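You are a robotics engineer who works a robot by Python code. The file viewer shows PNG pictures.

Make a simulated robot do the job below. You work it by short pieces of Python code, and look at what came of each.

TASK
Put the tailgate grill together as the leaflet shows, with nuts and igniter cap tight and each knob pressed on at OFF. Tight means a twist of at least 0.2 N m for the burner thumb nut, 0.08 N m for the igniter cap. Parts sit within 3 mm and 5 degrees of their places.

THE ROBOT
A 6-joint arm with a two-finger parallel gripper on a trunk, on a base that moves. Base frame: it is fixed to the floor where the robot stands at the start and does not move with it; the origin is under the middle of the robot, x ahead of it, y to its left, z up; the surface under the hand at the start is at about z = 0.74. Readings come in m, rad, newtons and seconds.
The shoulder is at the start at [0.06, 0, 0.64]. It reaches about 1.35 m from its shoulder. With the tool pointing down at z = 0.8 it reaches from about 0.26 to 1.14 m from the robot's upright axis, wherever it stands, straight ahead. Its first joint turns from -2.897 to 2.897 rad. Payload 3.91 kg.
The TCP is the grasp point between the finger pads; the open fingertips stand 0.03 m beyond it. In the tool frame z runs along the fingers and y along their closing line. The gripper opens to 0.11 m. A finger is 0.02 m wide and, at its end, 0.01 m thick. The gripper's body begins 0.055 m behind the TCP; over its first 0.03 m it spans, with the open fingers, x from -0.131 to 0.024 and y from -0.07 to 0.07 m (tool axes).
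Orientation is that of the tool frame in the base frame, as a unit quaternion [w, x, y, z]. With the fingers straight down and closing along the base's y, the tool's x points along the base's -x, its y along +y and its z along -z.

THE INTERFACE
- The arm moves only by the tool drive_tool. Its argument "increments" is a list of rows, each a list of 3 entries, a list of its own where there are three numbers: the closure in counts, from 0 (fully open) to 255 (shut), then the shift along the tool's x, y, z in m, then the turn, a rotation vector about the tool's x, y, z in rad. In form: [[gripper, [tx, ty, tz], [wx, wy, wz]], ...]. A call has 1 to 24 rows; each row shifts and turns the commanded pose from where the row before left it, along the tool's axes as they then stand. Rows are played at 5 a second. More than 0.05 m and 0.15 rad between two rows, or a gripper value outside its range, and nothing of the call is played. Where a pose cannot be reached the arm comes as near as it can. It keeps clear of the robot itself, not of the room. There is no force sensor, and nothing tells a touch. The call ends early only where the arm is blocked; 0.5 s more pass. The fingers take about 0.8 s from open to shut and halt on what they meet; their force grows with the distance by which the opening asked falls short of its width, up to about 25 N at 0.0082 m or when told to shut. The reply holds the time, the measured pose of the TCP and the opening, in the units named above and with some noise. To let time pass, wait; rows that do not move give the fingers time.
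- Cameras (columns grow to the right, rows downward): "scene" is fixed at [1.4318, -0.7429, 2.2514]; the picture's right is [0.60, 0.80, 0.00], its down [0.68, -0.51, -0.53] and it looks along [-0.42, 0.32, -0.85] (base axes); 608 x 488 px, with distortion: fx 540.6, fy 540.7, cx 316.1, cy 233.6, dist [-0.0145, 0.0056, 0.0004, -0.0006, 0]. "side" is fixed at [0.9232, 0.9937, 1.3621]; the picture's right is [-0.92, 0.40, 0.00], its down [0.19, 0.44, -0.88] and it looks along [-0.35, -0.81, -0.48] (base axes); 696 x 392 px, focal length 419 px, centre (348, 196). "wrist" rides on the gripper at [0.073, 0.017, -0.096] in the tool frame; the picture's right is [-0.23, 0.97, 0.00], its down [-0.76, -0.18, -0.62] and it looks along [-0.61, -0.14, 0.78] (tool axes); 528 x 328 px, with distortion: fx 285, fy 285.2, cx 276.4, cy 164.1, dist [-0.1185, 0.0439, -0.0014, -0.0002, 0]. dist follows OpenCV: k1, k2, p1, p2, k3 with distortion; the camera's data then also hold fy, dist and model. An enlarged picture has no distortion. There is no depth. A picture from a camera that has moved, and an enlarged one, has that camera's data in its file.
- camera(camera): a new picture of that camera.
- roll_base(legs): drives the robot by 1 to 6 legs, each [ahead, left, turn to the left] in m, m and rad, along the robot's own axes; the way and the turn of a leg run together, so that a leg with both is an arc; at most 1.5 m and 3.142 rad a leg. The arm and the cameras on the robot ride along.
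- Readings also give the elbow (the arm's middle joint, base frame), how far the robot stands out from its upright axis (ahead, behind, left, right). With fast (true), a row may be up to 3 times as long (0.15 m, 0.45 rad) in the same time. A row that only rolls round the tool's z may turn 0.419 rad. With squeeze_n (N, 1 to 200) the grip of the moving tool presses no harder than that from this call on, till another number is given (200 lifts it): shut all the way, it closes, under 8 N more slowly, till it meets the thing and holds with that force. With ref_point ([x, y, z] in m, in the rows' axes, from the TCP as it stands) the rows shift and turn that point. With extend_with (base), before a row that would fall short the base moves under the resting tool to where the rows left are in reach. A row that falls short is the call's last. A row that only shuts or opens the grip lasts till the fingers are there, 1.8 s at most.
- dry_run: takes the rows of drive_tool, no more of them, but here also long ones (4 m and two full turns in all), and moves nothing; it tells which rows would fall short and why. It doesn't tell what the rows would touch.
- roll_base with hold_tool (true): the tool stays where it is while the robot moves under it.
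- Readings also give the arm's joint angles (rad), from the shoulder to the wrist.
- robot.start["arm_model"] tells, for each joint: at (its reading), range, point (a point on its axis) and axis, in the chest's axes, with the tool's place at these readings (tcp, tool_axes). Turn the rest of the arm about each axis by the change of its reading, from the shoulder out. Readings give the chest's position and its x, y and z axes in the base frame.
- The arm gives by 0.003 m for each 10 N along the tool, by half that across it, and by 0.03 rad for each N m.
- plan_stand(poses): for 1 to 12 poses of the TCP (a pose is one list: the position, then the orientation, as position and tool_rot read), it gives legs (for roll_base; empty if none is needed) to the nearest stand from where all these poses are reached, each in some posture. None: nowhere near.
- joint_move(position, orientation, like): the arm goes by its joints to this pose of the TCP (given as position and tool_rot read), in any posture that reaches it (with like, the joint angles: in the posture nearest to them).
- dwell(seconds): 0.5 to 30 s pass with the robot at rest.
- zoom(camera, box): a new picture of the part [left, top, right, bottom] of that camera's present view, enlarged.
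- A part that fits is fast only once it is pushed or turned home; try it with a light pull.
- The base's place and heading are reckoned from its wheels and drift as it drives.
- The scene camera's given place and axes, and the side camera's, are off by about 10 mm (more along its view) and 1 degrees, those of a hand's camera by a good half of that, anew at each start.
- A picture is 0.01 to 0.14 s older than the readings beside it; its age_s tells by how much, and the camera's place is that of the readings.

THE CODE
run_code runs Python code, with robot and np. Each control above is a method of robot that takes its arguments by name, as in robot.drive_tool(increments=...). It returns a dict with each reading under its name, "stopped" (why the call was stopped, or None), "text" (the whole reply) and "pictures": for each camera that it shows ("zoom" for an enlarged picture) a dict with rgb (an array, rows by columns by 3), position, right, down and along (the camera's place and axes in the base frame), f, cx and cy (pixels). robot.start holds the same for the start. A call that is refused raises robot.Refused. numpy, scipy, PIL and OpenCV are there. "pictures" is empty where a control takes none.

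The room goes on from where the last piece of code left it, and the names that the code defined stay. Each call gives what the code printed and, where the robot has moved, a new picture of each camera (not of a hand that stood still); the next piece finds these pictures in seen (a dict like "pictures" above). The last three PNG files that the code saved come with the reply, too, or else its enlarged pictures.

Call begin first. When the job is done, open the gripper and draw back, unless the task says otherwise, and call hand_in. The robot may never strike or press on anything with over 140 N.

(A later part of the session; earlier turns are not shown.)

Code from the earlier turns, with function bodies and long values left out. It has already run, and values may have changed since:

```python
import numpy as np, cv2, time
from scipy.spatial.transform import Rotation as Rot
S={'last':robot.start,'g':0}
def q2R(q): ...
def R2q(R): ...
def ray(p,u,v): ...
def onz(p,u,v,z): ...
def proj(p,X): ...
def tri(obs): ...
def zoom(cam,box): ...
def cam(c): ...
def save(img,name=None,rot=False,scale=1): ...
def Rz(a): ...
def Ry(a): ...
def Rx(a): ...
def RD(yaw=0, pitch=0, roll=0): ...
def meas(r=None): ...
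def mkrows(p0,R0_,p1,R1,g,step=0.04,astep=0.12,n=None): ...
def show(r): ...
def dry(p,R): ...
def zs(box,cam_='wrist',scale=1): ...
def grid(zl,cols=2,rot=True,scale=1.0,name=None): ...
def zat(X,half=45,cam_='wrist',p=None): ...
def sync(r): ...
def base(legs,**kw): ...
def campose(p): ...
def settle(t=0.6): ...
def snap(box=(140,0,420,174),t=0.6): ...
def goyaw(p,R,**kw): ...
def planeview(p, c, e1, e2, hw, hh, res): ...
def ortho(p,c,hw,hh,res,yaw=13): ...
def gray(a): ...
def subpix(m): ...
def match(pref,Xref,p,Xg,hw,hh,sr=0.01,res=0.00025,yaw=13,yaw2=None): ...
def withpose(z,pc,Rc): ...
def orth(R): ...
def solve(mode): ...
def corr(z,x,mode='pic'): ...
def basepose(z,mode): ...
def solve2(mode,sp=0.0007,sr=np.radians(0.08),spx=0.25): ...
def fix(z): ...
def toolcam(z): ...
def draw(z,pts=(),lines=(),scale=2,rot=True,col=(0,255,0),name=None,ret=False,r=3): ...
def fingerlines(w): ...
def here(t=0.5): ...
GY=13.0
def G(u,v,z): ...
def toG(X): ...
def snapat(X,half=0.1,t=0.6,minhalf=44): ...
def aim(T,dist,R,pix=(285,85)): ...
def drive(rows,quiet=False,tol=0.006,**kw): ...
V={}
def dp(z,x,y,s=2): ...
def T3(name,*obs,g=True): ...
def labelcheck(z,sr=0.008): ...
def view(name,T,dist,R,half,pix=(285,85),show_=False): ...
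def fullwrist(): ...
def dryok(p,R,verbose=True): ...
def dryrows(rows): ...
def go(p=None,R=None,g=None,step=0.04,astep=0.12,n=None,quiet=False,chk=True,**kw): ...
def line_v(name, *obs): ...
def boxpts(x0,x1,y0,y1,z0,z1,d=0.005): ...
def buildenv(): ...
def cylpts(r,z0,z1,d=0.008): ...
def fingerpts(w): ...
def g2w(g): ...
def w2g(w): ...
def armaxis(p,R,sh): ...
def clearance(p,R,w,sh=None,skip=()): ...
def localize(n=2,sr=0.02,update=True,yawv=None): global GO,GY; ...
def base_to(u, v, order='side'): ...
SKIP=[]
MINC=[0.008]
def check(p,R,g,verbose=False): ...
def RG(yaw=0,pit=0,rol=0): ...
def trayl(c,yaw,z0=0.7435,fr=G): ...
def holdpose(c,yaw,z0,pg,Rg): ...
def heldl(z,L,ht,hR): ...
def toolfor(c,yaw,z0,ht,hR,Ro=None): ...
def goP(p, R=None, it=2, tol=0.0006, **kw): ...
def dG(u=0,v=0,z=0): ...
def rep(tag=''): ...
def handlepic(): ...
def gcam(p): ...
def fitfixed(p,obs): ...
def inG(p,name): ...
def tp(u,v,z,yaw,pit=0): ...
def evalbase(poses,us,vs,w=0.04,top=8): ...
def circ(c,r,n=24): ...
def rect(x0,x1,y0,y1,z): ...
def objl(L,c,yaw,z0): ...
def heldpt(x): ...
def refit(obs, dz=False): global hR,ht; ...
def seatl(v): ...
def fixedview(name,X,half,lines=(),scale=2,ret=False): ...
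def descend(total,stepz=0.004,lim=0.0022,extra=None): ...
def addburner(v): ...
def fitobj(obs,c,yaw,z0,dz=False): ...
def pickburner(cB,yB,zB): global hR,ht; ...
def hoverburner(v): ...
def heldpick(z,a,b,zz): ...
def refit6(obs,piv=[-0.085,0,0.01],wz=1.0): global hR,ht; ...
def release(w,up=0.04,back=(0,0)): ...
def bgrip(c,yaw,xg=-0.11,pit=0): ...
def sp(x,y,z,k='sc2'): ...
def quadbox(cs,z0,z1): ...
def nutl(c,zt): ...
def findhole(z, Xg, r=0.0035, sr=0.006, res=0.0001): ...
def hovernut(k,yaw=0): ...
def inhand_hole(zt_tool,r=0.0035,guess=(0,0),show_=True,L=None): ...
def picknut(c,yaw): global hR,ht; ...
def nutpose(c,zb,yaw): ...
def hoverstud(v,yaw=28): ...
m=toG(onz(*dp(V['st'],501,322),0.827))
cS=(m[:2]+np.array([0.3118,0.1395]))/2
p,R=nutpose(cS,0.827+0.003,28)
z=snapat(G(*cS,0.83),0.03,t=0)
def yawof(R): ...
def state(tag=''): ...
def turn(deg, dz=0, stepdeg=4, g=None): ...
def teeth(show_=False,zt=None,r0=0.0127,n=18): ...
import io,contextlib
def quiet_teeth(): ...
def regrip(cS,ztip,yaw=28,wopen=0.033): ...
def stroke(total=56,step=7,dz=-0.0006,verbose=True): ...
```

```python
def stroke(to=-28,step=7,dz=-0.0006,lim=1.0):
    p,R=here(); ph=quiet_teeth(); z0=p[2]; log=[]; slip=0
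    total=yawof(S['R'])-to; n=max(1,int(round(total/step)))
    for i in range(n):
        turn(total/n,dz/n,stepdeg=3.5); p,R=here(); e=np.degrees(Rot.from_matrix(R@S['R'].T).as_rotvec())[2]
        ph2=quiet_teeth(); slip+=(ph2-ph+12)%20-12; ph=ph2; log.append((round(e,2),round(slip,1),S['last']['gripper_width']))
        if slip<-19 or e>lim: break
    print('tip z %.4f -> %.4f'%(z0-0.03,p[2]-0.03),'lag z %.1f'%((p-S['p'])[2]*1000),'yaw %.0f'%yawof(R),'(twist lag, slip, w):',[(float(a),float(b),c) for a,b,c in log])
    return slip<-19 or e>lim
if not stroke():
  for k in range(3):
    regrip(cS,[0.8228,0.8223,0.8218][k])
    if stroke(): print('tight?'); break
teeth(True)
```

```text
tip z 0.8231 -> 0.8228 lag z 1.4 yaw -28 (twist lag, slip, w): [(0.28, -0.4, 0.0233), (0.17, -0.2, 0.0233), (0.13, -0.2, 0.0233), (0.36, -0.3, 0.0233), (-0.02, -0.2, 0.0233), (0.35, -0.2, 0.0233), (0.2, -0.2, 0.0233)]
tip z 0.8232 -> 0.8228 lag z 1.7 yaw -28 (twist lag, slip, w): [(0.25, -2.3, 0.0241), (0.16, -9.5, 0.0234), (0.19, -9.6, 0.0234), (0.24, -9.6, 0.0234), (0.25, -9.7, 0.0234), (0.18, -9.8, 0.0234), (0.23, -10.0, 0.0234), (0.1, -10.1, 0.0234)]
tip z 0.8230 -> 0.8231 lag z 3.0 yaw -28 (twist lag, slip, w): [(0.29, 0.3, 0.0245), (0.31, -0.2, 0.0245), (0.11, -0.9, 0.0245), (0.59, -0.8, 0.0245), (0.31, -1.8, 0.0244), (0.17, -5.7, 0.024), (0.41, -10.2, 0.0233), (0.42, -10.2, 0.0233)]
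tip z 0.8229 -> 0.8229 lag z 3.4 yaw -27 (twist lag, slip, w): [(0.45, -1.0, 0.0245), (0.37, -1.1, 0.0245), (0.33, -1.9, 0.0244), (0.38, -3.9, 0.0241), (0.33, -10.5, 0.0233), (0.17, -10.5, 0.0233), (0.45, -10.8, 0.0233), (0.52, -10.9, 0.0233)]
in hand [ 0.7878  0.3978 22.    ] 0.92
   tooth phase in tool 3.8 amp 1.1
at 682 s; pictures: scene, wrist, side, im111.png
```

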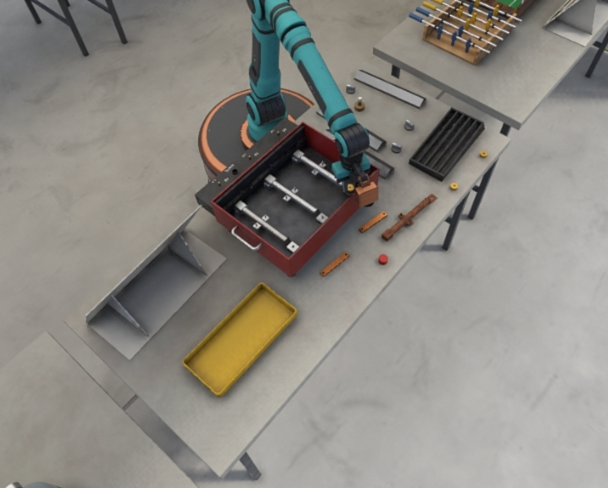

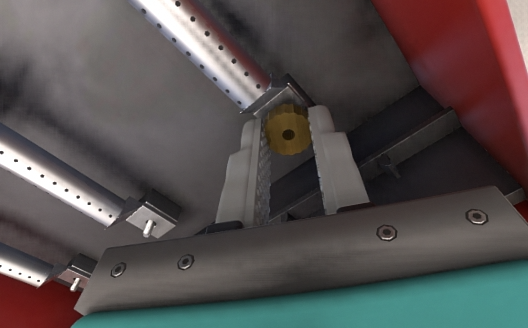

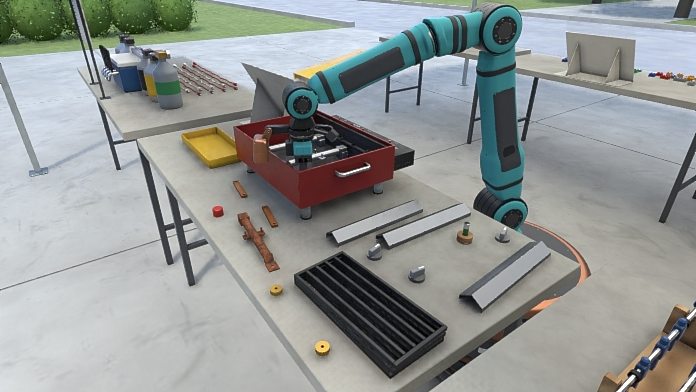

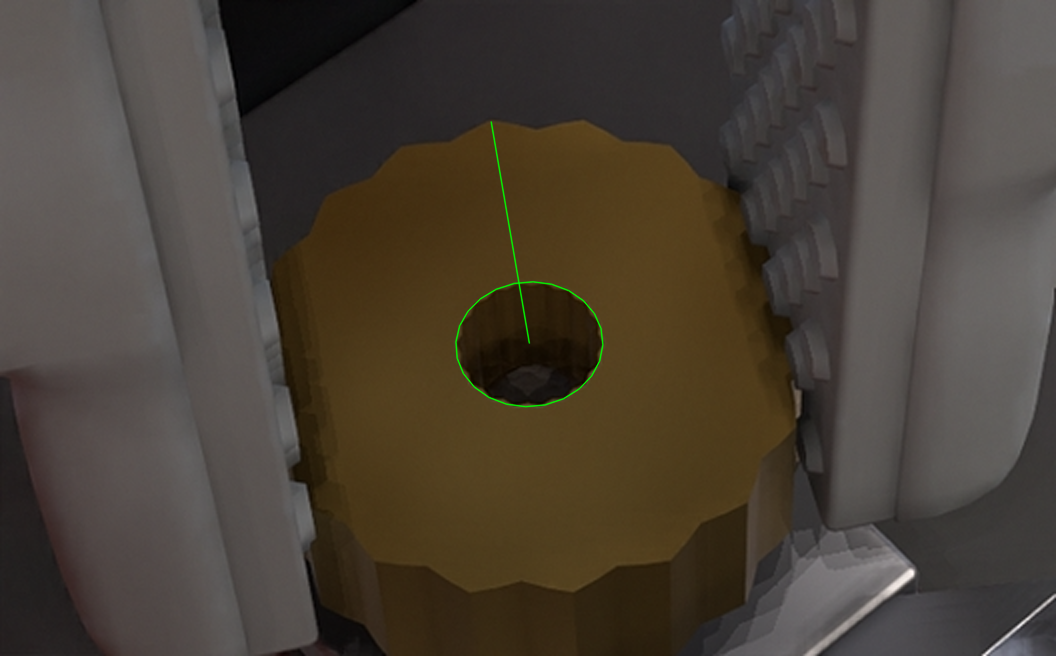

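```python
def nutz():
    p,R=meas()
    with contextlib.redirect_stdout(io.StringIO()): X=inhand_hole(0.022,show_=False)
    z=S['z']; P=z['TP']+z['TR']@X; o=z['position']; d=P-o; c=G(cS[0],cS[1],0); t=((c-o)[:2]@d[:2])/(d[:2]@d[:2]); return (o+t*d)[2]
for k in range(4):
    regrip(cS,0.8228); state('  regrip'); 
    t=stroke(dz=-0.0004); print('  nut top z %.4f'%nutz())
    if t: print('tight?'); break
teeth(True)
```

```text
WARN off aim: t 683.3 p [ 0.62   -0.0063  0.8569] err [-1.3161  4.3023  4.1   ] rot err deg [0.04 0.34 0.62] w 0.0324 stop None
  regrip yaw 28.0 tip [0.3126 0.1402 0.8234] lag [0.7 2.8 3.3] rot [ 0.32 -0.    0.02] w 0.0245 j7 -0.855
tip z 0.8234 -> 0.8232 lag z 3.4 yaw -28 (twist lag, slip, w): [(0.48, -3.1, 0.0244), (0.2, -10.1, 0.0233), (0.49, -10.1, 0.0233), (0.43, -9.9, 0.0233), (0.39, -10.2, 0.0233), (0.34, -10.2, 0.0233), (0.41, -10.5, 0.0233), (0.47, -10.3, 0.0233)]
  nut top z 0.8302
  regrip yaw 28.2 tip [0.3117 0.1394 0.8249] lag [-0.6  2.2  4.6] rot [-0.03  0.18  0.16] w 0.0243 j7 -0.852
tip z 0.8249 -> 0.8246 lag z 4.7 yaw -28 (twist lag, slip, w): [(0.57, -0.4, 0.0243), (0.55, -0.6, 0.0247), (0.44, -1.4, 0.0246), (0.41, -1.4, 0.0246), (0.41, -4.1, 0.024), (0.7, -9.7, 0.0234), (0.55, -9.7, 0.0233), (0.42, -10.0, 0.0233)]
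  nut top z 0.8323
  regrip yaw 28.2 tip [0.3116 0.1389 0.8232] lag [0.  2.3 3.6] rot [-0.09  0.11  0.19] w 0.0246 j7 -0.853
tip z 0.8237 -> 0.8237 lag z 4.5 yaw -28 (twist lag, slip, w): [(0.6, 0.2, 0.0246), (0.31, -1.9, 0.0245), (0.62, -10.5, 0.023), (0.46, -10.5, 0.023), (0.69, -10.8, 0.023), (0.62, -10.7, 0.023), (0.44, -10.6, 0.023), (0.47, -10.8, 0.023)]
  nut top z 0.8308
WARN off aim: t 742.7 p [ 0.6208 -0.008   0.8562] err [-0.1378  3.      6.3854] rot err deg [0.07 0.15 0.41] w 0.0323 stop None
WARN off aim: t 743.2 p [ 0.6207 -0.008   0.8561] err [-0.2378  3.      6.2854] rot err deg [0.07 0.15 0.41] w 0.0247 stop None
  regrip yaw 28.2 tip [0.3121 0.1391 0.8255] lag [0.5 2.2 5.7] rot [-0.24  0.12  0.23] w 0.0247 j7 -0.852
tip z 0.8255 -> 0.8248 lag z 5.3 yaw -27 (twist lag, slip, w): [(0.66, -0.0, 0.0247), (0.43, -0.3, 0.0245), (0.61, -1.5, 0.0244), (0.58, -10.1, 0.023), (0.56, -10.2, 0.023), (0.47, -10.4, 0.023), (0.73, -10.4, 0.023), (0.87, -10.4, 0.023)]
  nut top z 0.8301
in hand [ 1.3222  0.6575 22.    ] 0.9
   tooth phase in tool 4.0 amp 1.1
at 757 s; pictures: scene, wrist, side, im112.png
```

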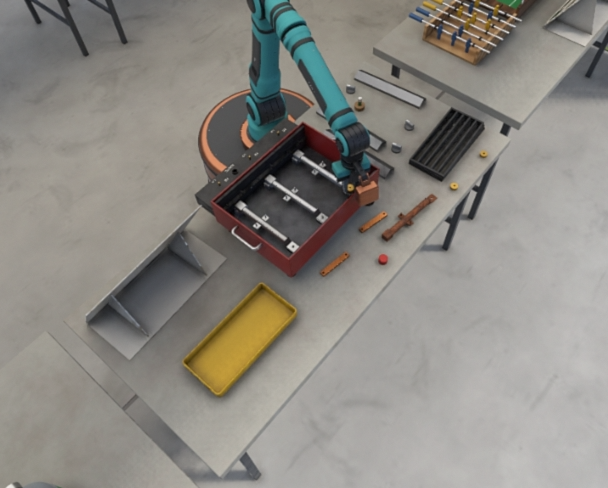

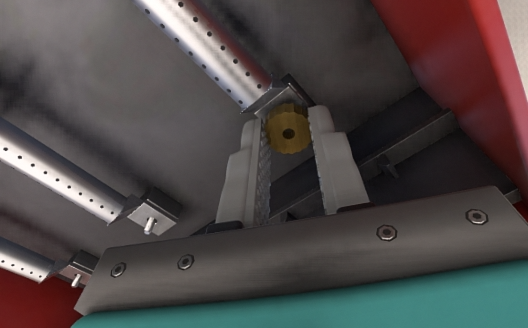

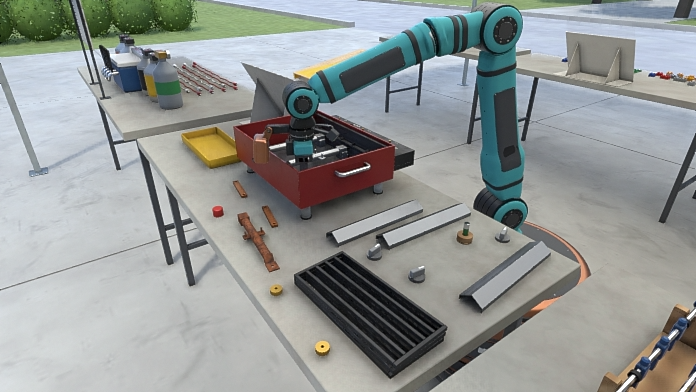

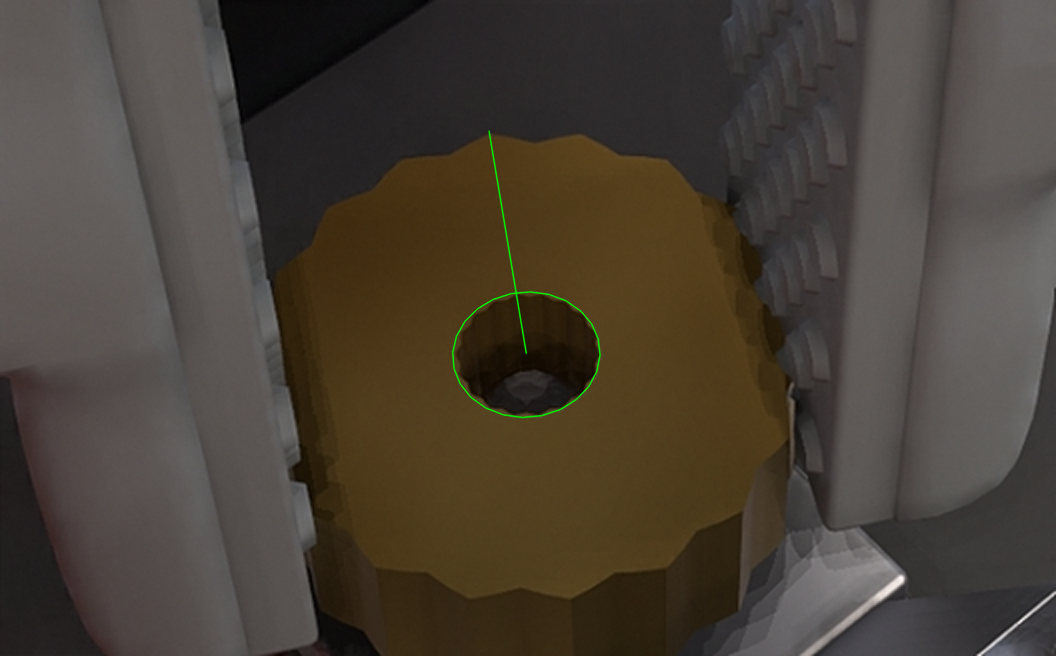

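```python
print(S['last']['gripper_width'],yawof(S['R']))
turn(-1.0); go(g=w2g(0.036),quiet=True,chk=False); settle(0.5)
go(S['p']+dG(0,0,0.015),step=0.008,quiet=True,chk=False); state()
go(S['p']+dG(0,0,0.07),quiet=True,chk=False)
SKIP[:]=[]; MINC[0]=0.006
def nutviews(v,show_=True):
    go(G(0.29,v,0.97),RG(0,0),quiet=True)
    view('u1',G(0.31,v,0.825),0.24,RG(65,12),0.035,pix=(285,120),show_=show_)
    go(G(0.29,v,0.97),RG(0,0),quiet=True)
    view('u2',G(0.31,v,0.825),0.24,RG(-75,12),0.035,pix=(285,120),show_=show_)
go(g=w2g(0.05),quiet=True)
nutviews(0.14)
```

```text
0.023 -27.999999999999982
WARN off aim: t 758.1 p [ 0.6204 -0.0071  0.8545] err [-0.5378  3.9     5.0854] rot err deg [-0.1   0.13  0.89] w 0.0352 stop None
 yaw -26.2 tip [0.3111 0.1397 0.8394] lag [-0.5  2.8  4.9] rot [-0.1   0.13  0.76] w 0.0352 j7 0.098
WARN off aim: t 762.7 p [ 0.5982 -0.0101  0.9757] err [-1.0219  3.401   5.7   ] rot err deg [0.1  0.13 0.77] w 0.0494 stop None
WARN off aim: t 768.5 p [ 0.5963 -0.0114  0.9749] err [-2.9219  2.101   4.9   ] rot err deg [0.11 0.01 0.77] w 0.0494 stop None
CLEARANCE (0.0018, 'fingers', 'walls', 1.0)
Traceback (most recent call last):
  File "code90", line 11, in nutviews
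    view('u2',G(0.31,v,0.825),0.24,RG(-75,12),0.035,pix=(285,120),show_=show_)
    ~~~~^^^^^^^^^^^^^^^^^^^^^^^^^^^^^^^^^^^^^^^^^^^^^^^^^^^^^^^^^^^^^^^^^^^^^^
  File "code28", line 3, in view
    p=aim(T,dist,R,pix); go(p,R,quiet=True); V[name]=snapat(T,half); V[name+'w']=fullwrist()
                         ~~^^^^^^^^^^^^^^^^
  File "code29", line 18, in go
    if chk and CHECK[0]: CHECK[0](p,R,g)
                         ~~~~~~~~^^^^^^^
  File "code41", line 20, in check
    if worst[0]<MINC[0]: print('CLEARANCE',worst); raise RuntimeError('too close')
                                                   ^^^^^^^^^^^^^^^^^^^^^^^^^^^^^^^
RuntimeError: too close
at 768 s; pictures: scene, wrist, side, im113.png
```

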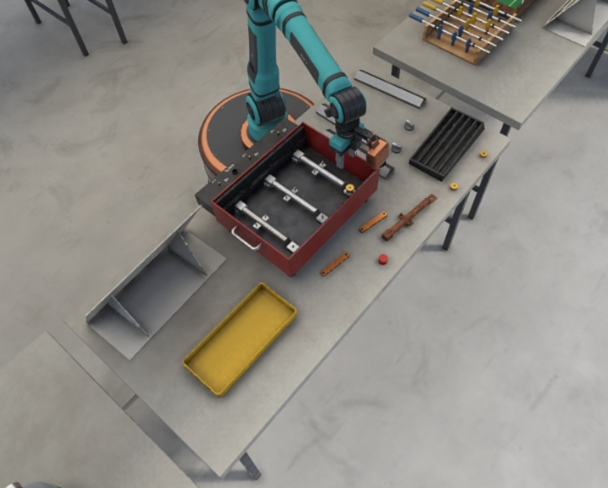

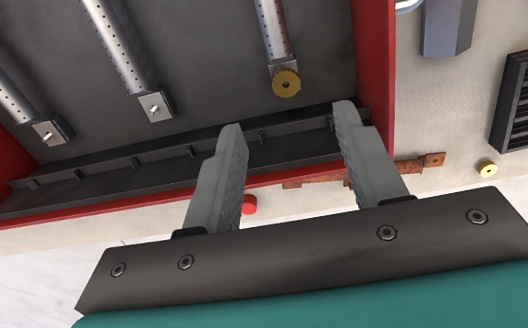

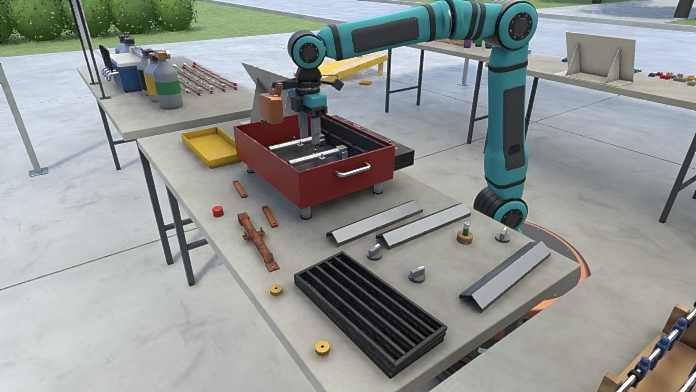

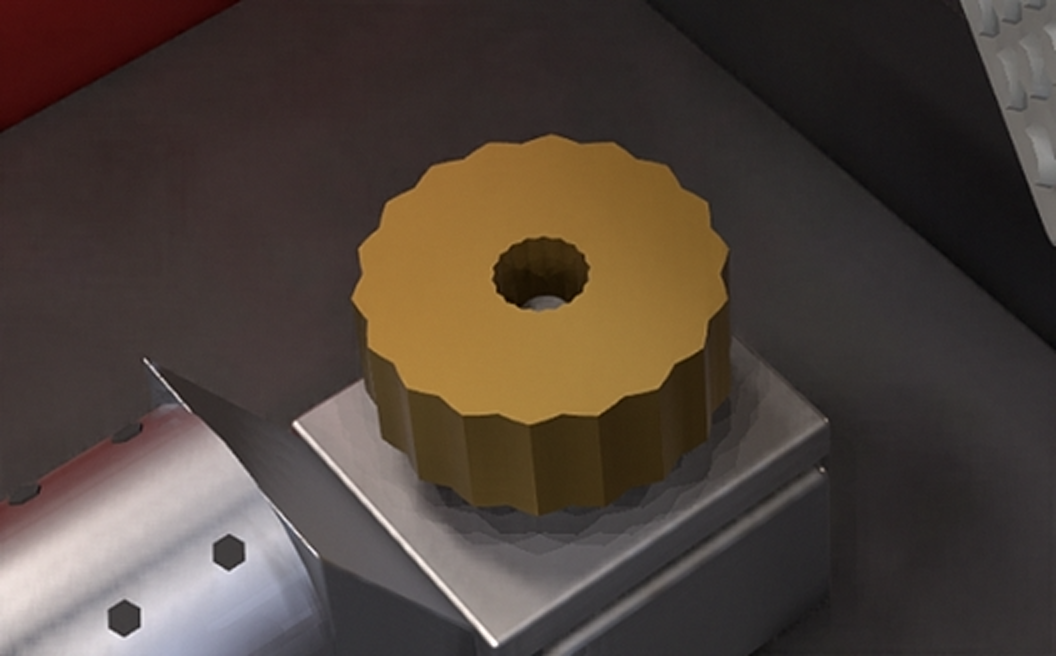

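```python
def mkrows(p0,R0_,p1,R1,g,step=0.04,astep=0.12,n=None):
    rv=Rot.from_matrix(R0_.T@R1).as_rotvec(); d=np.array(p1,float)-p0
    if n is None: n=max(1,int(np.ceil(max(np.linalg.norm(d)/step,np.linalg.norm(rv)/astep)-1e-9)))
    rows=[];R=R0_.copy();p=np.array(p0,float)
    for i in range(1,n+1):
        t=np.round(R.T@(p0+d*i/n-p),4); w=np.round(Rot.from_matrix(R.T@R0_@Rot.from_rotvec(rv*i/n).as_matrix()).as_rotvec(),3)
        rows.append([int(g),[float(x) for x in t],[float(x) for x in w]])
        p=p+R@t; R=R@Rot.from_rotvec(w).as_matrix()
    return rows
def turn(deg,dz=0,stepdeg=4,g=None):
    n=max(1,int(np.ceil(abs(deg)/stepdeg))); g=S['g'] if g is None else g
    return drive(mkrows(S['p'],S['R'],S['p']+[0,0,dz],Rz(-deg)@S['R'],g,n=n),quiet=True,tol=0.008)
def resync():
    # mean of two opposite approaches
    Ps=[];Rs=[]
    for s in (1,-1):
        p0,R0_=S['p'].copy(),S['R'].copy()
        drive(mkrows(p0,R0_,p0+s*np.array([.006,.006,.006]),Rz(3*s)@R0_,S['g']),quiet=True,tol=1)
        drive(mkrows(S['p'],S['R'],p0,R0_,S['g']),quiet=True,tol=1)
        p,R=here(); Ps.append(p);Rs.append(R)
    print('resync',((np.mean(Ps,0)-S['p'])*1000).round(1),np.degrees(Rot.from_matrix(orth(Rs[0]+Rs[1])@S['R'].T).as_rotvec()).round(2),'spread',((Ps[0]-Ps[1])*1000).round(1),np.degrees(Rot.from_matrix(Rs[0]@Rs[1].T).as_rotvec()).round(2))
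    S['p']=np.mean(Ps,0); S['R']=orth(Rs[0]+Rs[1])
resync(); go(G(0.29,0.1,0.98),RG(0,0)); resync()
for i in range(4):
    for j in range(8): turn(7,-0.0001,stepdeg=3.5)
    turn(-56,0.0008,stepdeg=10); state()
resync()
```

```text
resync [-0.8  1.1  4.7] [0.14 0.08 0.66] spread [-1.4  1.  -0.3] [ 0.03 -0.14  0.01]
t 773.1 p [ 0.61   -0.0525  0.9783] err [ 0.8447 -0.2912 -1.7083] rot err deg [ 0.03 -0.1   0.21] w 0.0494 stop None
resync [ 0.  -0.3 -0.1] [ 0.05  0.08 -0.18] spread [ 0.8  0.9 -0.4] [-0.06 -0.1   0.36]
 yaw 0.1 tip [0.2904 0.1006 0.9505] lag [0.5 1.  0.6] rot [-0.34  0.06  0.23] w 0.0494 j7 -0.424
 yaw -0.3 tip [0.29   0.1002 0.9497] lag [ 0.2  0.6 -0.2] rot [-0.28  0.09 -0.16] w 0.0494 j7 -0.419
 yaw -0.1 tip [0.2908 0.1006 0.951 ] lag [0.8 0.9 1. ] rot [-0.08 -0.05 -0.04] w 0.0494 j7 -0.424
 yaw -0.3 tip [0.2911 0.0999 0.9507] lag [1.2 0.2 0.7] rot [-0.19  0.15 -0.34] w 0.0494 j7 -0.421
resync [-0.1  0.6  1.3] [-0.15  0.06 -0.34] spread [ 0.   0.6 -1.8] [0.04 0.31 0.14]
at 817 s; pictures: scene, wrist, side
```

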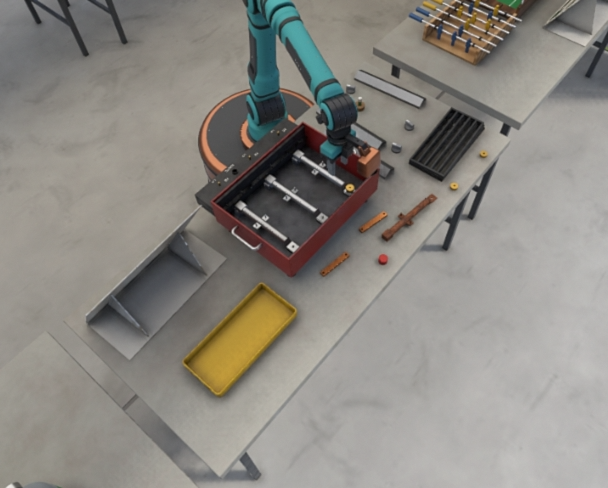

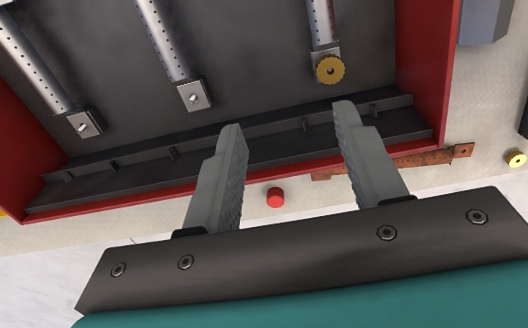

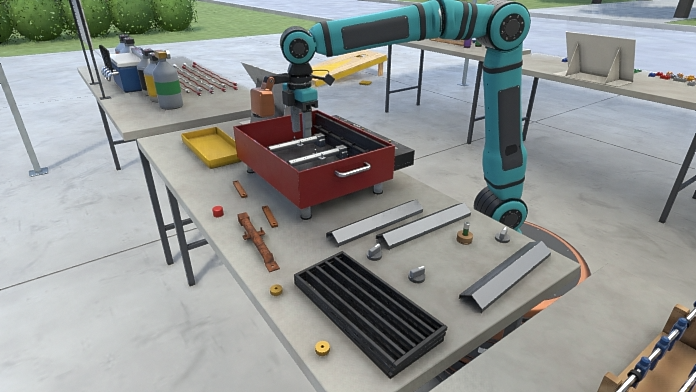

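```python
def regrip(cS,ztip,yaw=18,wopen=0.033,sq=15):
    go(g=w2g(wopen),quiet=True,chk=False); settle(0.5)
    turn(yawof(S['R'])-yaw,stepdeg=10)
    p,R=here(); e=G(cS[0],cS[1],ztip)-(p+R@np.array([0,0.0005,0.03]))
    if np.linalg.norm(e)>0.0009: go(S['p']+np.clip(e*0.6,-0.0015,0.0015),quiet=True,chk=False)
    go(g=255,quiet=True,chk=False,squeeze_n=sq); settle(0.8)
def stroke(total=45,step=9,dz=-0.0002,lim=0.7):
    p,R=here(); ph=quiet_teeth(); z0=p[2]; log=[]; slip=0; n=max(1,int(round(total/step))); w0=S['last']['gripper_width']; es=[]; tight=False
    for i in range(n):
        turn(total/n,dz/n,stepdeg=3); p,R=here(); e=np.degrees(Rot.from_matrix(R@S['R'].T).as_rotvec())[2]; es.append(e)
        ph2=quiet_teeth(); slip+=(ph2-ph+14)%20-14; ph=ph2; log.append((round(float(e),2),round(float(slip),1),S['last']['gripper_width']))
        if (slip<-4 and S['last']['gripper_width']>w0+0.0003) or e-S.get('eb',0.2)>lim or slip<-24: tight=True; break
    if not tight: S['eb']=float(np.median(es))
    print('tip z %.4f'%(p[2]-0.03),'lag',((p-S['p'])@Rz(GY)*1000).round(1),'yaw %.0f'%yawof(R),'w0',w0,log)
    return tight
def engage(cS,yaw,ztip=0.8228):
    SKIP[:]=[('fingers','studs')]; MINC[0]=0.001
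    R=RG(yaw); p=G(cS[0],cS[1],ztip)-R@np.array([0,0.0005,0.03])
    go(p+dG(0,0,0.1),R,g=w2g(0.036),quiet=True); go(p+dG(0,0,0.02),quiet=True,step=0.025); goP(p+dG(0,0,0.012),it=2); go(S['p']+dG(0,0,-0.012),step=0.004,quiet=True,chk=False)
engage(cS,18.5)
S['eb']=0.2
for k in range(8):
    regrip(cS,0.8228,yaw=18.5)
    if stroke(): print('tight?'); break
print('nut top %.4f'%nutz()); teeth(True)
```

```text
clr (0.0152, 'fingers', 'ledges', 0.86)
  clr (0.0113, 'fingers', 'burner14', 1.0)
at G [0.3122 0.1392 0.8645] err mm [ 0.2 -0.1 -0.3] rot [ 0.21 -0.21  0.01]
tip z 0.8224 lag [ 0.1  0.9 -1.2] yaw -26 w0 0.0235 [(0.3, -0.2, 0.0235), (0.36, -0.1, 0.0235), (0.23, -0.4, 0.0235), (0.45, -0.4, 0.0235), (0.23, -0.4, 0.0235)]
tip z 0.8227 lag [ 1.2 -1.2 -0.9] yaw -26 w0 0.0231 [(0.14, -0.1, 0.0231), (0.21, 0.0, 0.0231), (0.16, -0.3, 0.0231), (0.41, -0.2, 0.0231), (0.23, -0.2, 0.0231)]
tip z 0.8234 lag [ 0.3 -0.2 -0.2] yaw -26 w0 0.0235 [(0.28, 0.3, 0.0235), (0.26, 0.1, 0.0235), (0.1, -0.0, 0.0235), (0.18, 0.0, 0.0235), (0.06, 0.2, 0.0235)]
tip z 0.8240 lag [ 0.2 -0.3  0.4] yaw -26 w0 0.0235 [(0.04, 0.1, 0.0235), (0.26, 0.1, 0.0235), (0.25, 0.1, 0.0235), (0.03, 0.1, 0.0235), (0.25, -0.0, 0.0235)]
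tip z 0.8230 lag [ 0.1  0.7 -0.6] yaw -26 w0 0.0233 [(0.54, -0.1, 0.0233), (0.25, -0.1, 0.0233), (0.42, -0.2, 0.0233), (0.28, -0.2, 0.0233), (0.27, -0.2, 0.0233)]
tip z 0.8220 lag [ 0.9  1.3 -1.2] yaw -26 w0 0.0236 [(0.19, -0.1, 0.0236), (0.42, -0.1, 0.0236), (0.21, -0.2, 0.0236), (0.39, -0.1, 0.0236), (0.32, -0.1, 0.0236)]
tip z 0.8225 lag [ 1.1 -1.2 -1.4] yaw -26 w0 0.0236 [(0.41, 0.4, 0.0236), (0.4, 0.4, 0.0236), (0.26, 0.3, 0.0236), (-0.03, 0.2, 0.0236), (0.21, 0.4, 0.0236)]
tip z 0.8225 lag [ 0.4  0.2 -0.7] yaw -26 w0 0.0236 [(0.37, 0.1, 0.0236), (0.34, 0.1, 0.0236), (0.24, 0.0, 0.0236), (0.33, -0.0, 0.0236), (0.1, 0.2, 0.0236)]
nut top 0.8293
in hand [ 0.6116  0.5516 22.    ] 0.88
   tooth phase in tool 2.2 amp 1.1
at 928 s; pictures: scene, wrist, side, im114.png
```

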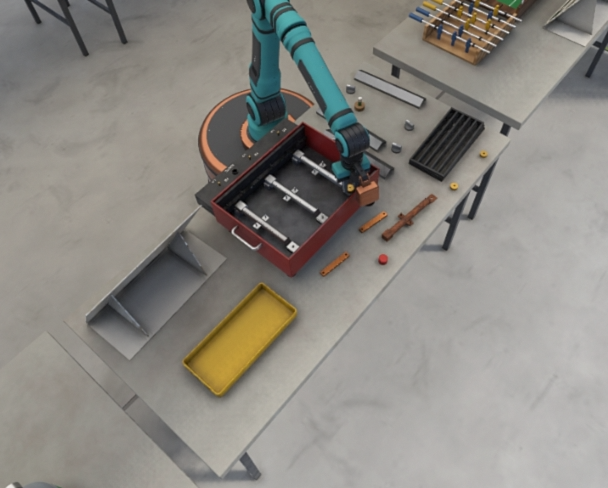

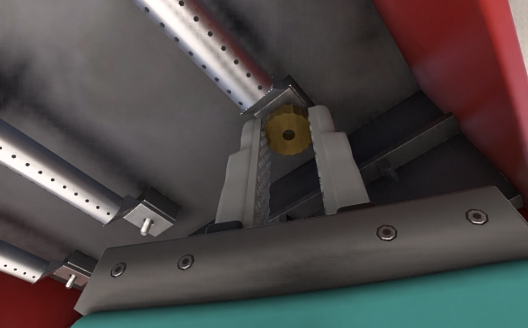

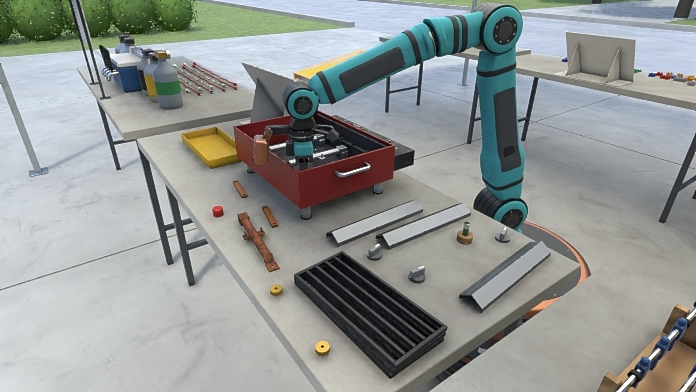

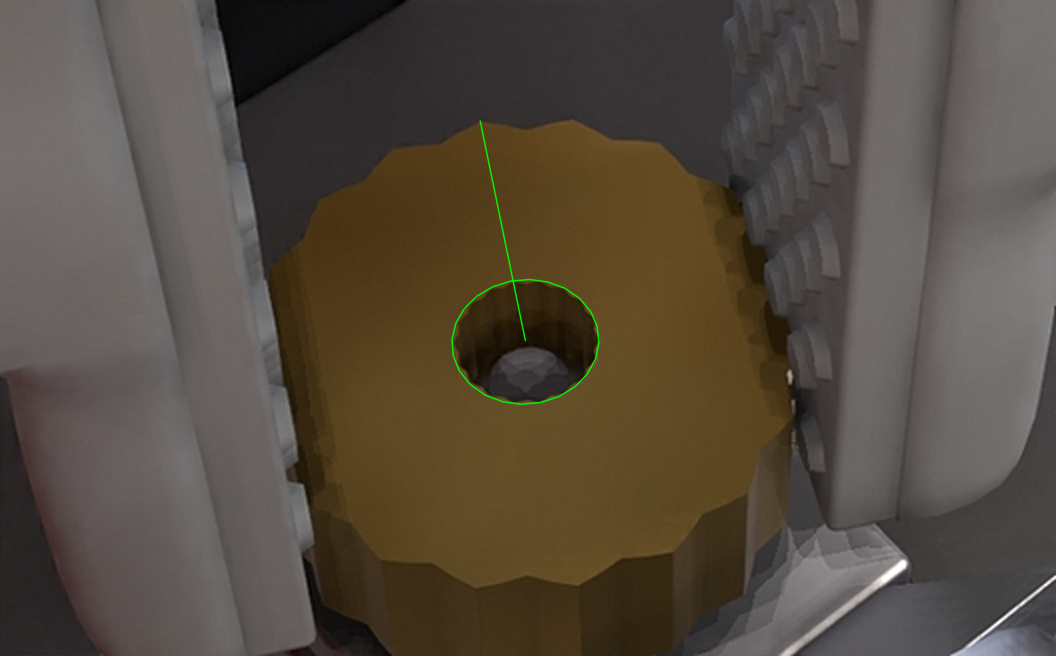

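```python
t0=time.time()
for k in range(16):
    regrip(cS,0.8225,yaw=18.5)
    if stroke(dz=-0.0001): print('tight?'); break
print(time.time()-t0)
teeth(True)
```

```text
tip z 0.8229 lag [ 0.4 -0.5  0.1] yaw -26 w0 0.0235 [(-0.05, -0.2, 0.0235), (0.23, -0.3, 0.0235), (-0.0, -0.3, 0.0235), (0.35, -0.3, 0.0235), (0.24, -0.2, 0.0235)]
tip z 0.8219 lag [ 0.7  0.4 -0.9] yaw -26 w0 0.0234 [(0.45, -0.1, 0.0234), (0.23, -0.2, 0.0234), (-0.02, -0.2, 0.0234), (0.19, -0.2, 0.0234), (0.37, -0.2, 0.0234)]
tip z 0.8219 lag [ 1.   0.5 -1.2] yaw -26 w0 0.0237 [(0.07, 0.2, 0.0237), (0.3, 0.2, 0.0237), (0.34, 0.1, 0.0237), (0.29, 0.1, 0.0237), (0.23, 0.3, 0.0237)]
tip z 0.8231 lag [ 0.8  0.7 -0. ] yaw -26 w0 0.0235 [(0.15, 0.1, 0.0235), (0.31, 0.1, 0.0235), (0.21, -0.1, 0.0235), (0.27, 0.1, 0.0235), (0.12, 0.1, 0.0235)]
tip z 0.8233 lag [1.6 0.6 0.1] yaw -26 w0 0.0235 [(0.11, 0.1, 0.0235), (0.22, -0.2, 0.0235), (0.09, -0.2, 0.0235), (0.51, -0.1, 0.0235), (0.36, 0.0, 0.0235)]
tip z 0.8227 lag [ 0.9  1.1 -0.5] yaw -26 w0 0.0235 [(0.53, 0.1, 0.0235), (0.34, -0.0, 0.0235), (0.34, -0.1, 0.0235), (0.32, -0.1, 0.0235), (0.36, 0.1, 0.0235)]
tip z 0.8223 lag [ 0.6  0.4 -0.9] yaw -26 w0 0.0235 [(0.09, 0.2, 0.0235), (0.11, 0.3, 0.0235), (0.14, 0.2, 0.0235), (0.14, 0.1, 0.0235), (0.12, 0.4, 0.0235)]
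tip z 0.8220 lag [ 0.1  1.4 -0.6] yaw -26 w0 0.0236 [(0.17, 0.1, 0.0236), (0.14, 0.2, 0.0236), (0.23, 0.0, 0.0236), (0.14, 0.1, 0.0236), (0.13, 0.2, 0.0236)]
tip z 0.8225 lag [0.6 0.6 0.3] yaw -26 w0 0.0235 [(0.3, 0.0, 0.0235), (0.25, -0.2, 0.0235), (0.07, -0.2, 0.0235), (0.31, -0.1, 0.0235), (0.09, -0.1, 0.0235)]
tip z 0.8232 lag [0.1 0.4 0.1] yaw -26 w0 0.0237 [(0.25, -0.1, 0.0237), (0.18, -0.2, 0.0237), (-0.08, -0.3, 0.0237), (-0.1, -0.2, 0.0237), (0.11, -0.1, 0.0237)]
tip z 0.8217 lag [ 0.8  0.2 -1.4] yaw -27 w0 0.0236 [(0.09, 0.1, 0.0236), (0.1, 0.2, 0.0236), (0.25, 0.1, 0.0236), (0.19, -0.1, 0.0236), (-0.11, 0.2, 0.0236)]
tip z 0.8219 lag [-0.1  1.4 -1.2] yaw -27 w0 0.0235 [(0.3, 0.0, 0.0235), (0.22, 0.1, 0.0235), (0.34, -0.2, 0.0235), (0.26, -0.1, 0.0235), (-0.04, 0.1, 0.0235)]
tip z 0.8223 lag [ 0.7  0.8 -0.8] yaw -26 w0 0.0233 [(0.09, -0.1, 0.0233), (0.03, -0.2, 0.0233), (0.18, -0.3, 0.0233), (0.11, -0.2, 0.0233), (0.16, -0.2, 0.0233)]
tip z 0.8222 lag [ 1.1  0.1 -0.9] yaw -26 w0 0.0235 [(0.01, 0.0, 0.0235), (0.12, -0.1, 0.0235), (0.0, -0.0, 0.0235), (0.16, -0.2, 0.0235), (0.14, 0.2, 0.0235)]
tip z 0.8229 lag [ 1.3 -0.2 -0.3] yaw -26 w0 0.0233 [(0.05, 0.4, 0.0233), (0.13, 0.1, 0.0233), (0.16, 0.1, 0.0233), (0.17, -0.2, 0.0233), (0.22, 0.2, 0.0233)]
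tip z 0.8218 lag [ 0.8  1.3 -1. ] yaw -26 w0 0.0238 [(0.28, -0.1, 0.0238), (0.22, -0.5, 0.0238), (0.12, -0.8, 0.0238), (0.18, -1.4, 0.0237), (0.37, -1.4, 0.0237)]
518.0247583389282
in hand [ 0.7763  0.6836 22.    ] 0.76
   tooth phase in tool 0.6 amp 1.0
at 1144 s; pictures: scene, wrist, side, im115.png
```

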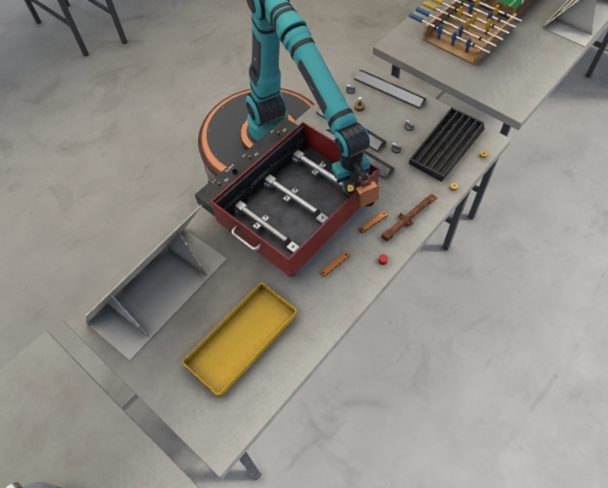

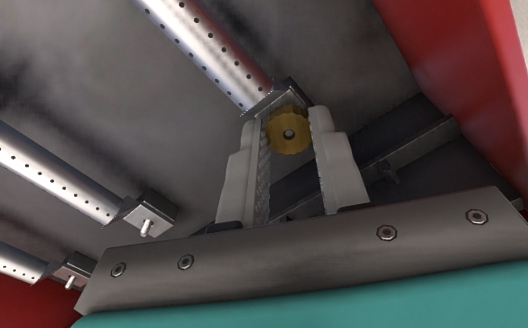

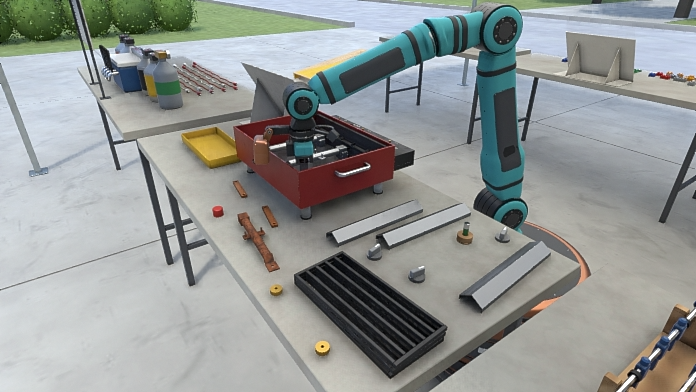

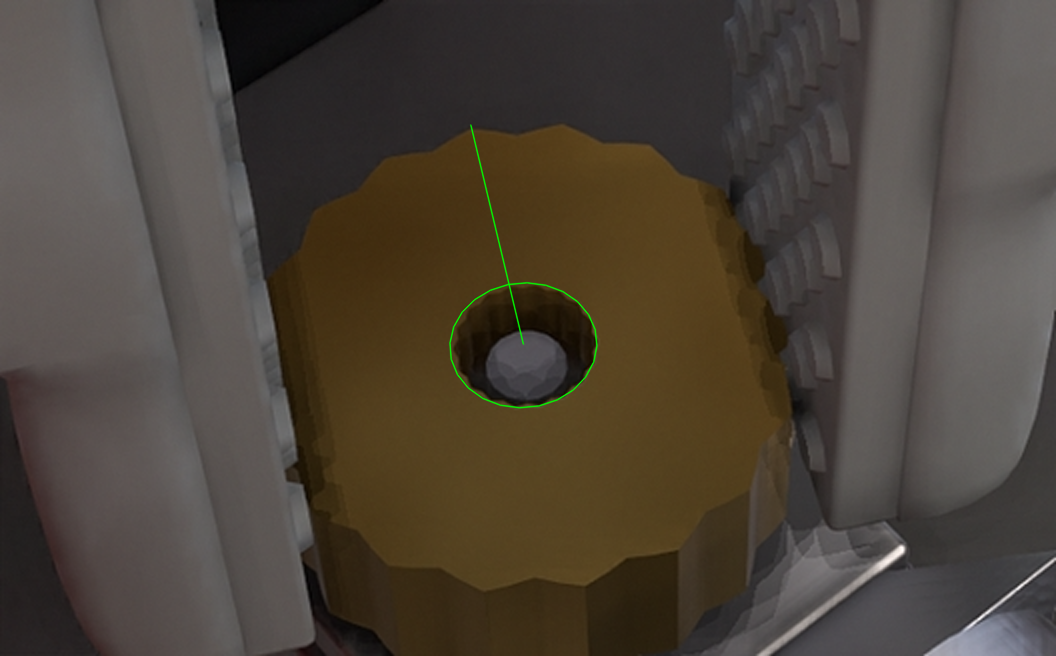

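```python
for k in range(5):
    regrip(cS,0.822,yaw=18.5)
    if stroke(step=5,dz=-0.0001): print('tight?'); break
teeth(True)
```

```text
tip z 0.8220 lag [ 0.7  1.1 -0.8] yaw 9 w0 0.0235 [(0.43, -3.9, 0.0239), (0.37, -8.0, 0.0247)]
tight?
in hand [ 0.6216  0.6893 22.    ] 0.8
   tooth phase in tool -2.7 amp 1.0
at 1152 s; pictures: scene, wrist, side, im116.png
```

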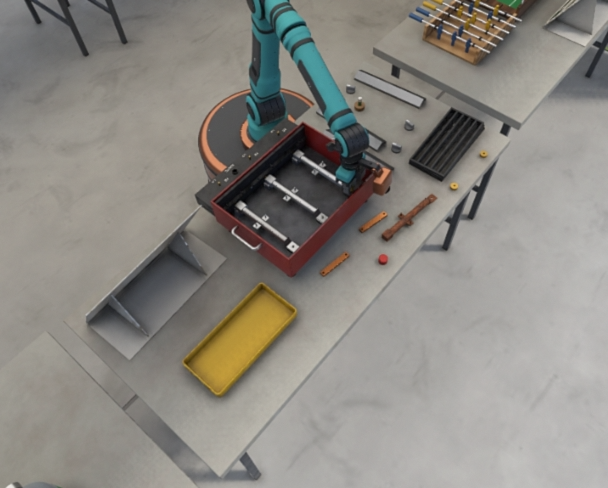

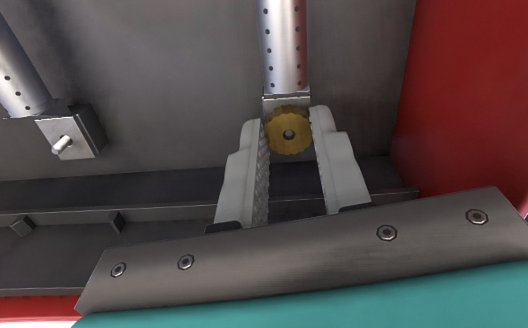

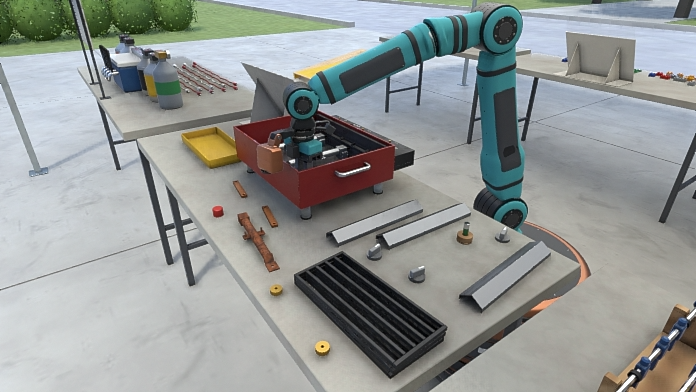

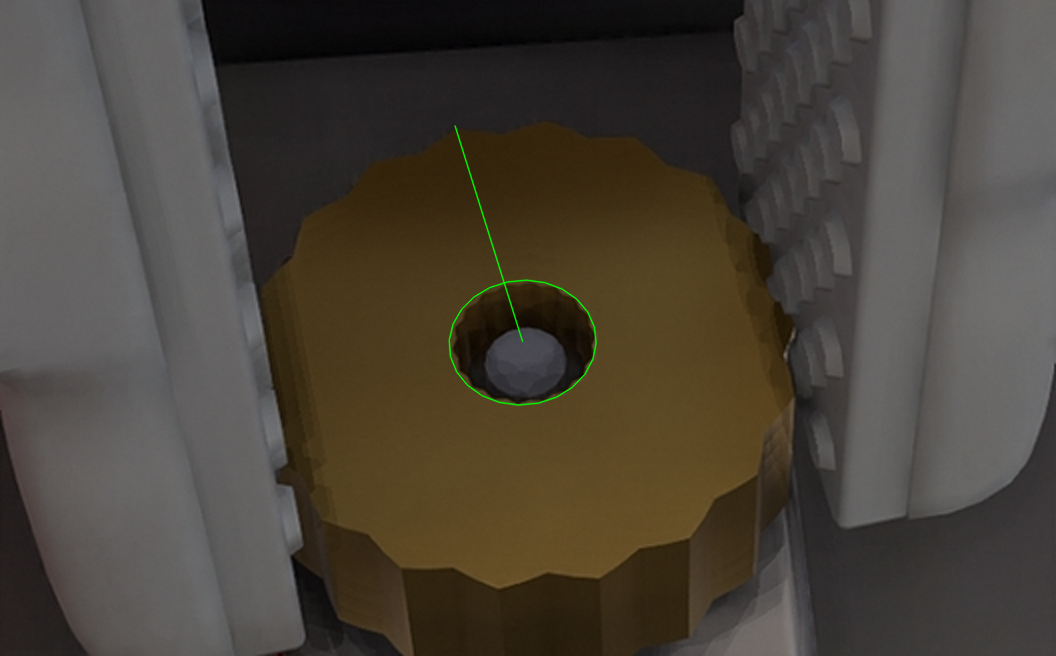

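```python
def finetwist(n=12,step=1.5,phase=True):
    out=[]; ph=quiet_teeth() if phase else 0; slip=0
    for i in range(n):
        turn(step); r=settle(0.5)
        if phase:
            p,R=here(); ph2=quiet_teeth(); slip+=(ph2-ph+14)%20-14; ph=ph2
        else: p,R=meas(r)
        e=np.degrees(Rot.from_matrix(R@S['R'].T).as_rotvec())[2]
        out.append((round(yawof(S['R']),1),round(e,2),round(slip,1),r['gripper_width'],r['joint angles'][6],r['joint angles'][0]))
    return np.array(out)
go(g=w2g(0.033),quiet=True,chk=False); settle(0.5); turn(yawof(S['R'])-22,stepdeg=10); turn(3)
b=finetwist(12,1.5,phase=False); print(b[:,1],b[:,1].mean())
turn(yawof(S['R'])-22,stepdeg=10); turn(3)
go(g=255,quiet=True,chk=False,squeeze_n=200); settle(0.8); print(S['last']['gripper_width'])
a=finetwist(12,1.5); print(np.c_[a,a[:,1]-b[:,1].mean(),np.degrees(b[:,4]+b[:,5]-a[:,4]-a[:,5])])
```

```text
[0.31 0.27 0.2  0.28 0.24 0.31 0.29 0.26 0.35 0.33 0.19 0.3 ] 0.2775
0.0232
[[17.6     0.33   -0.6     0.0232 -0.679   0.131   0.0525  0.1719]
 [16.1     0.43   -0.9     0.0232 -0.653   0.131   0.1525  0.2865]
 [14.6     0.07   -1.4     0.0232 -0.62    0.131  -0.2075 -0.0573]
 [13.1     0.25   -1.2     0.0232 -0.595   0.131  -0.0275  0.    ]
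 [11.6     0.25   -1.5     0.0232 -0.572   0.131  -0.0275  0.2865]
 [10.1     0.41   -1.5     0.0232 -0.548   0.131   0.1325  0.4011]
 [ 8.6     0.08   -1.4     0.0232 -0.518   0.131  -0.1975  0.0573]
 [ 7.1     0.25   -1.4     0.0232 -0.494   0.131  -0.0275  0.2865]
 [ 5.6     0.27   -1.9     0.0232 -0.468   0.129  -0.0075  0.4011]
 [ 4.1     0.37   -1.8     0.0232 -0.443   0.131   0.0925  0.2865]
 [ 2.7     0.46   -1.7     0.0232 -0.419   0.131   0.1825  0.4011]
 [ 1.2     0.2    -1.7     0.0232 -0.387   0.131  -0.0775  0.    ]]
at 1190 s; pictures: scene, wrist, side, 2624_zoom.png, 2629_zoom.png, 2630_zoom.png
```

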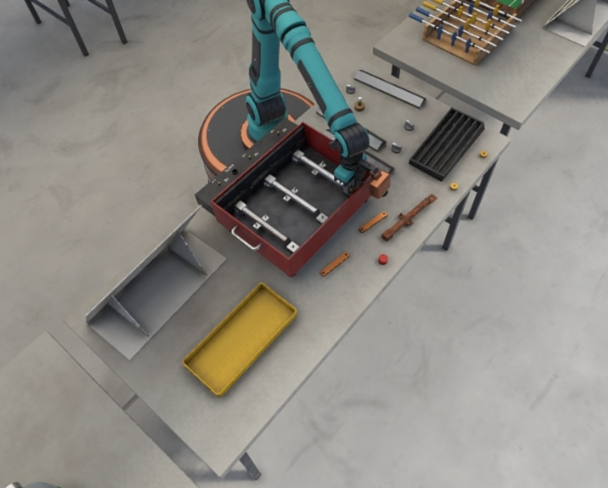

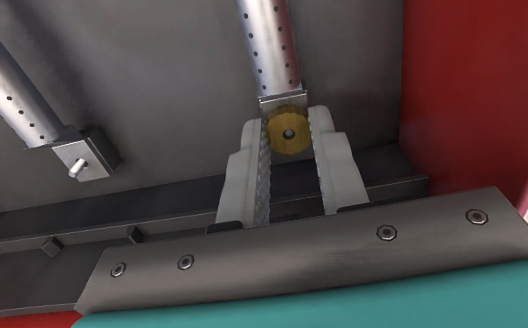

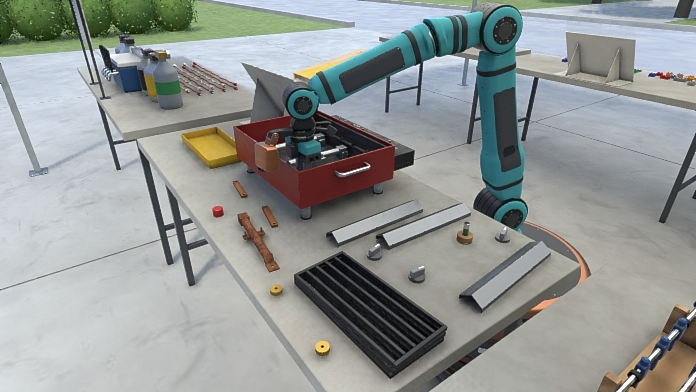

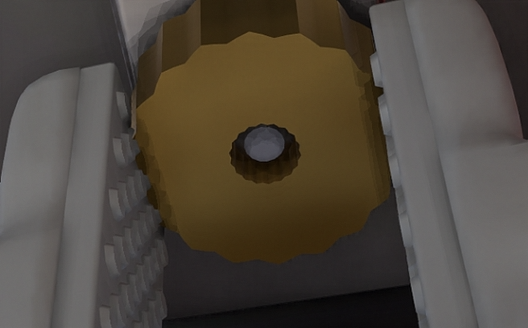

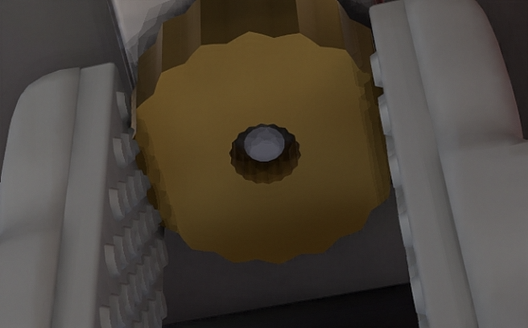

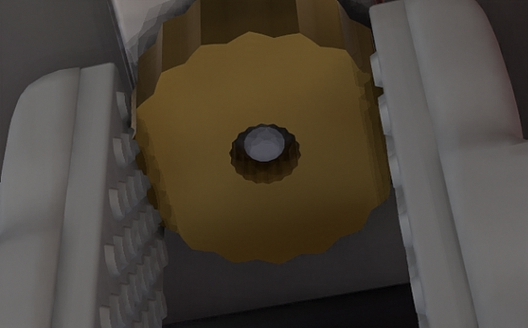

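```python
a=finetwist(9,3); print(np.c_[a,a[:,1]-b[:,1].mean()])
```

```text
[[ -1.8      0.11    -0.1      0.0232  -0.335    0.131   -0.1675]
 [ -4.8      0.34    -0.2      0.0233  -0.286    0.131    0.0625]
 [ -7.8      0.29    -0.5      0.0233  -0.237    0.131    0.0125]
 [-10.7      0.44    -0.4      0.0233  -0.185    0.131    0.1625]
 [-13.7      0.4     -0.5      0.0233  -0.133    0.131    0.1225]
 [-16.7      0.25    -0.6      0.0233  -0.079    0.131   -0.0275]
 [-19.7      0.24    -0.6      0.0233  -0.023    0.129   -0.0375]
 [-22.7      0.24    -0.7      0.0233   0.026    0.131   -0.0375]
 [-25.6      0.28    -0.7      0.0233   0.075    0.131    0.0025]]
at 1205 s; pictures: scene, wrist, side, 2681_zoom.png, 2686_zoom.png, 2687_zoom.png
```

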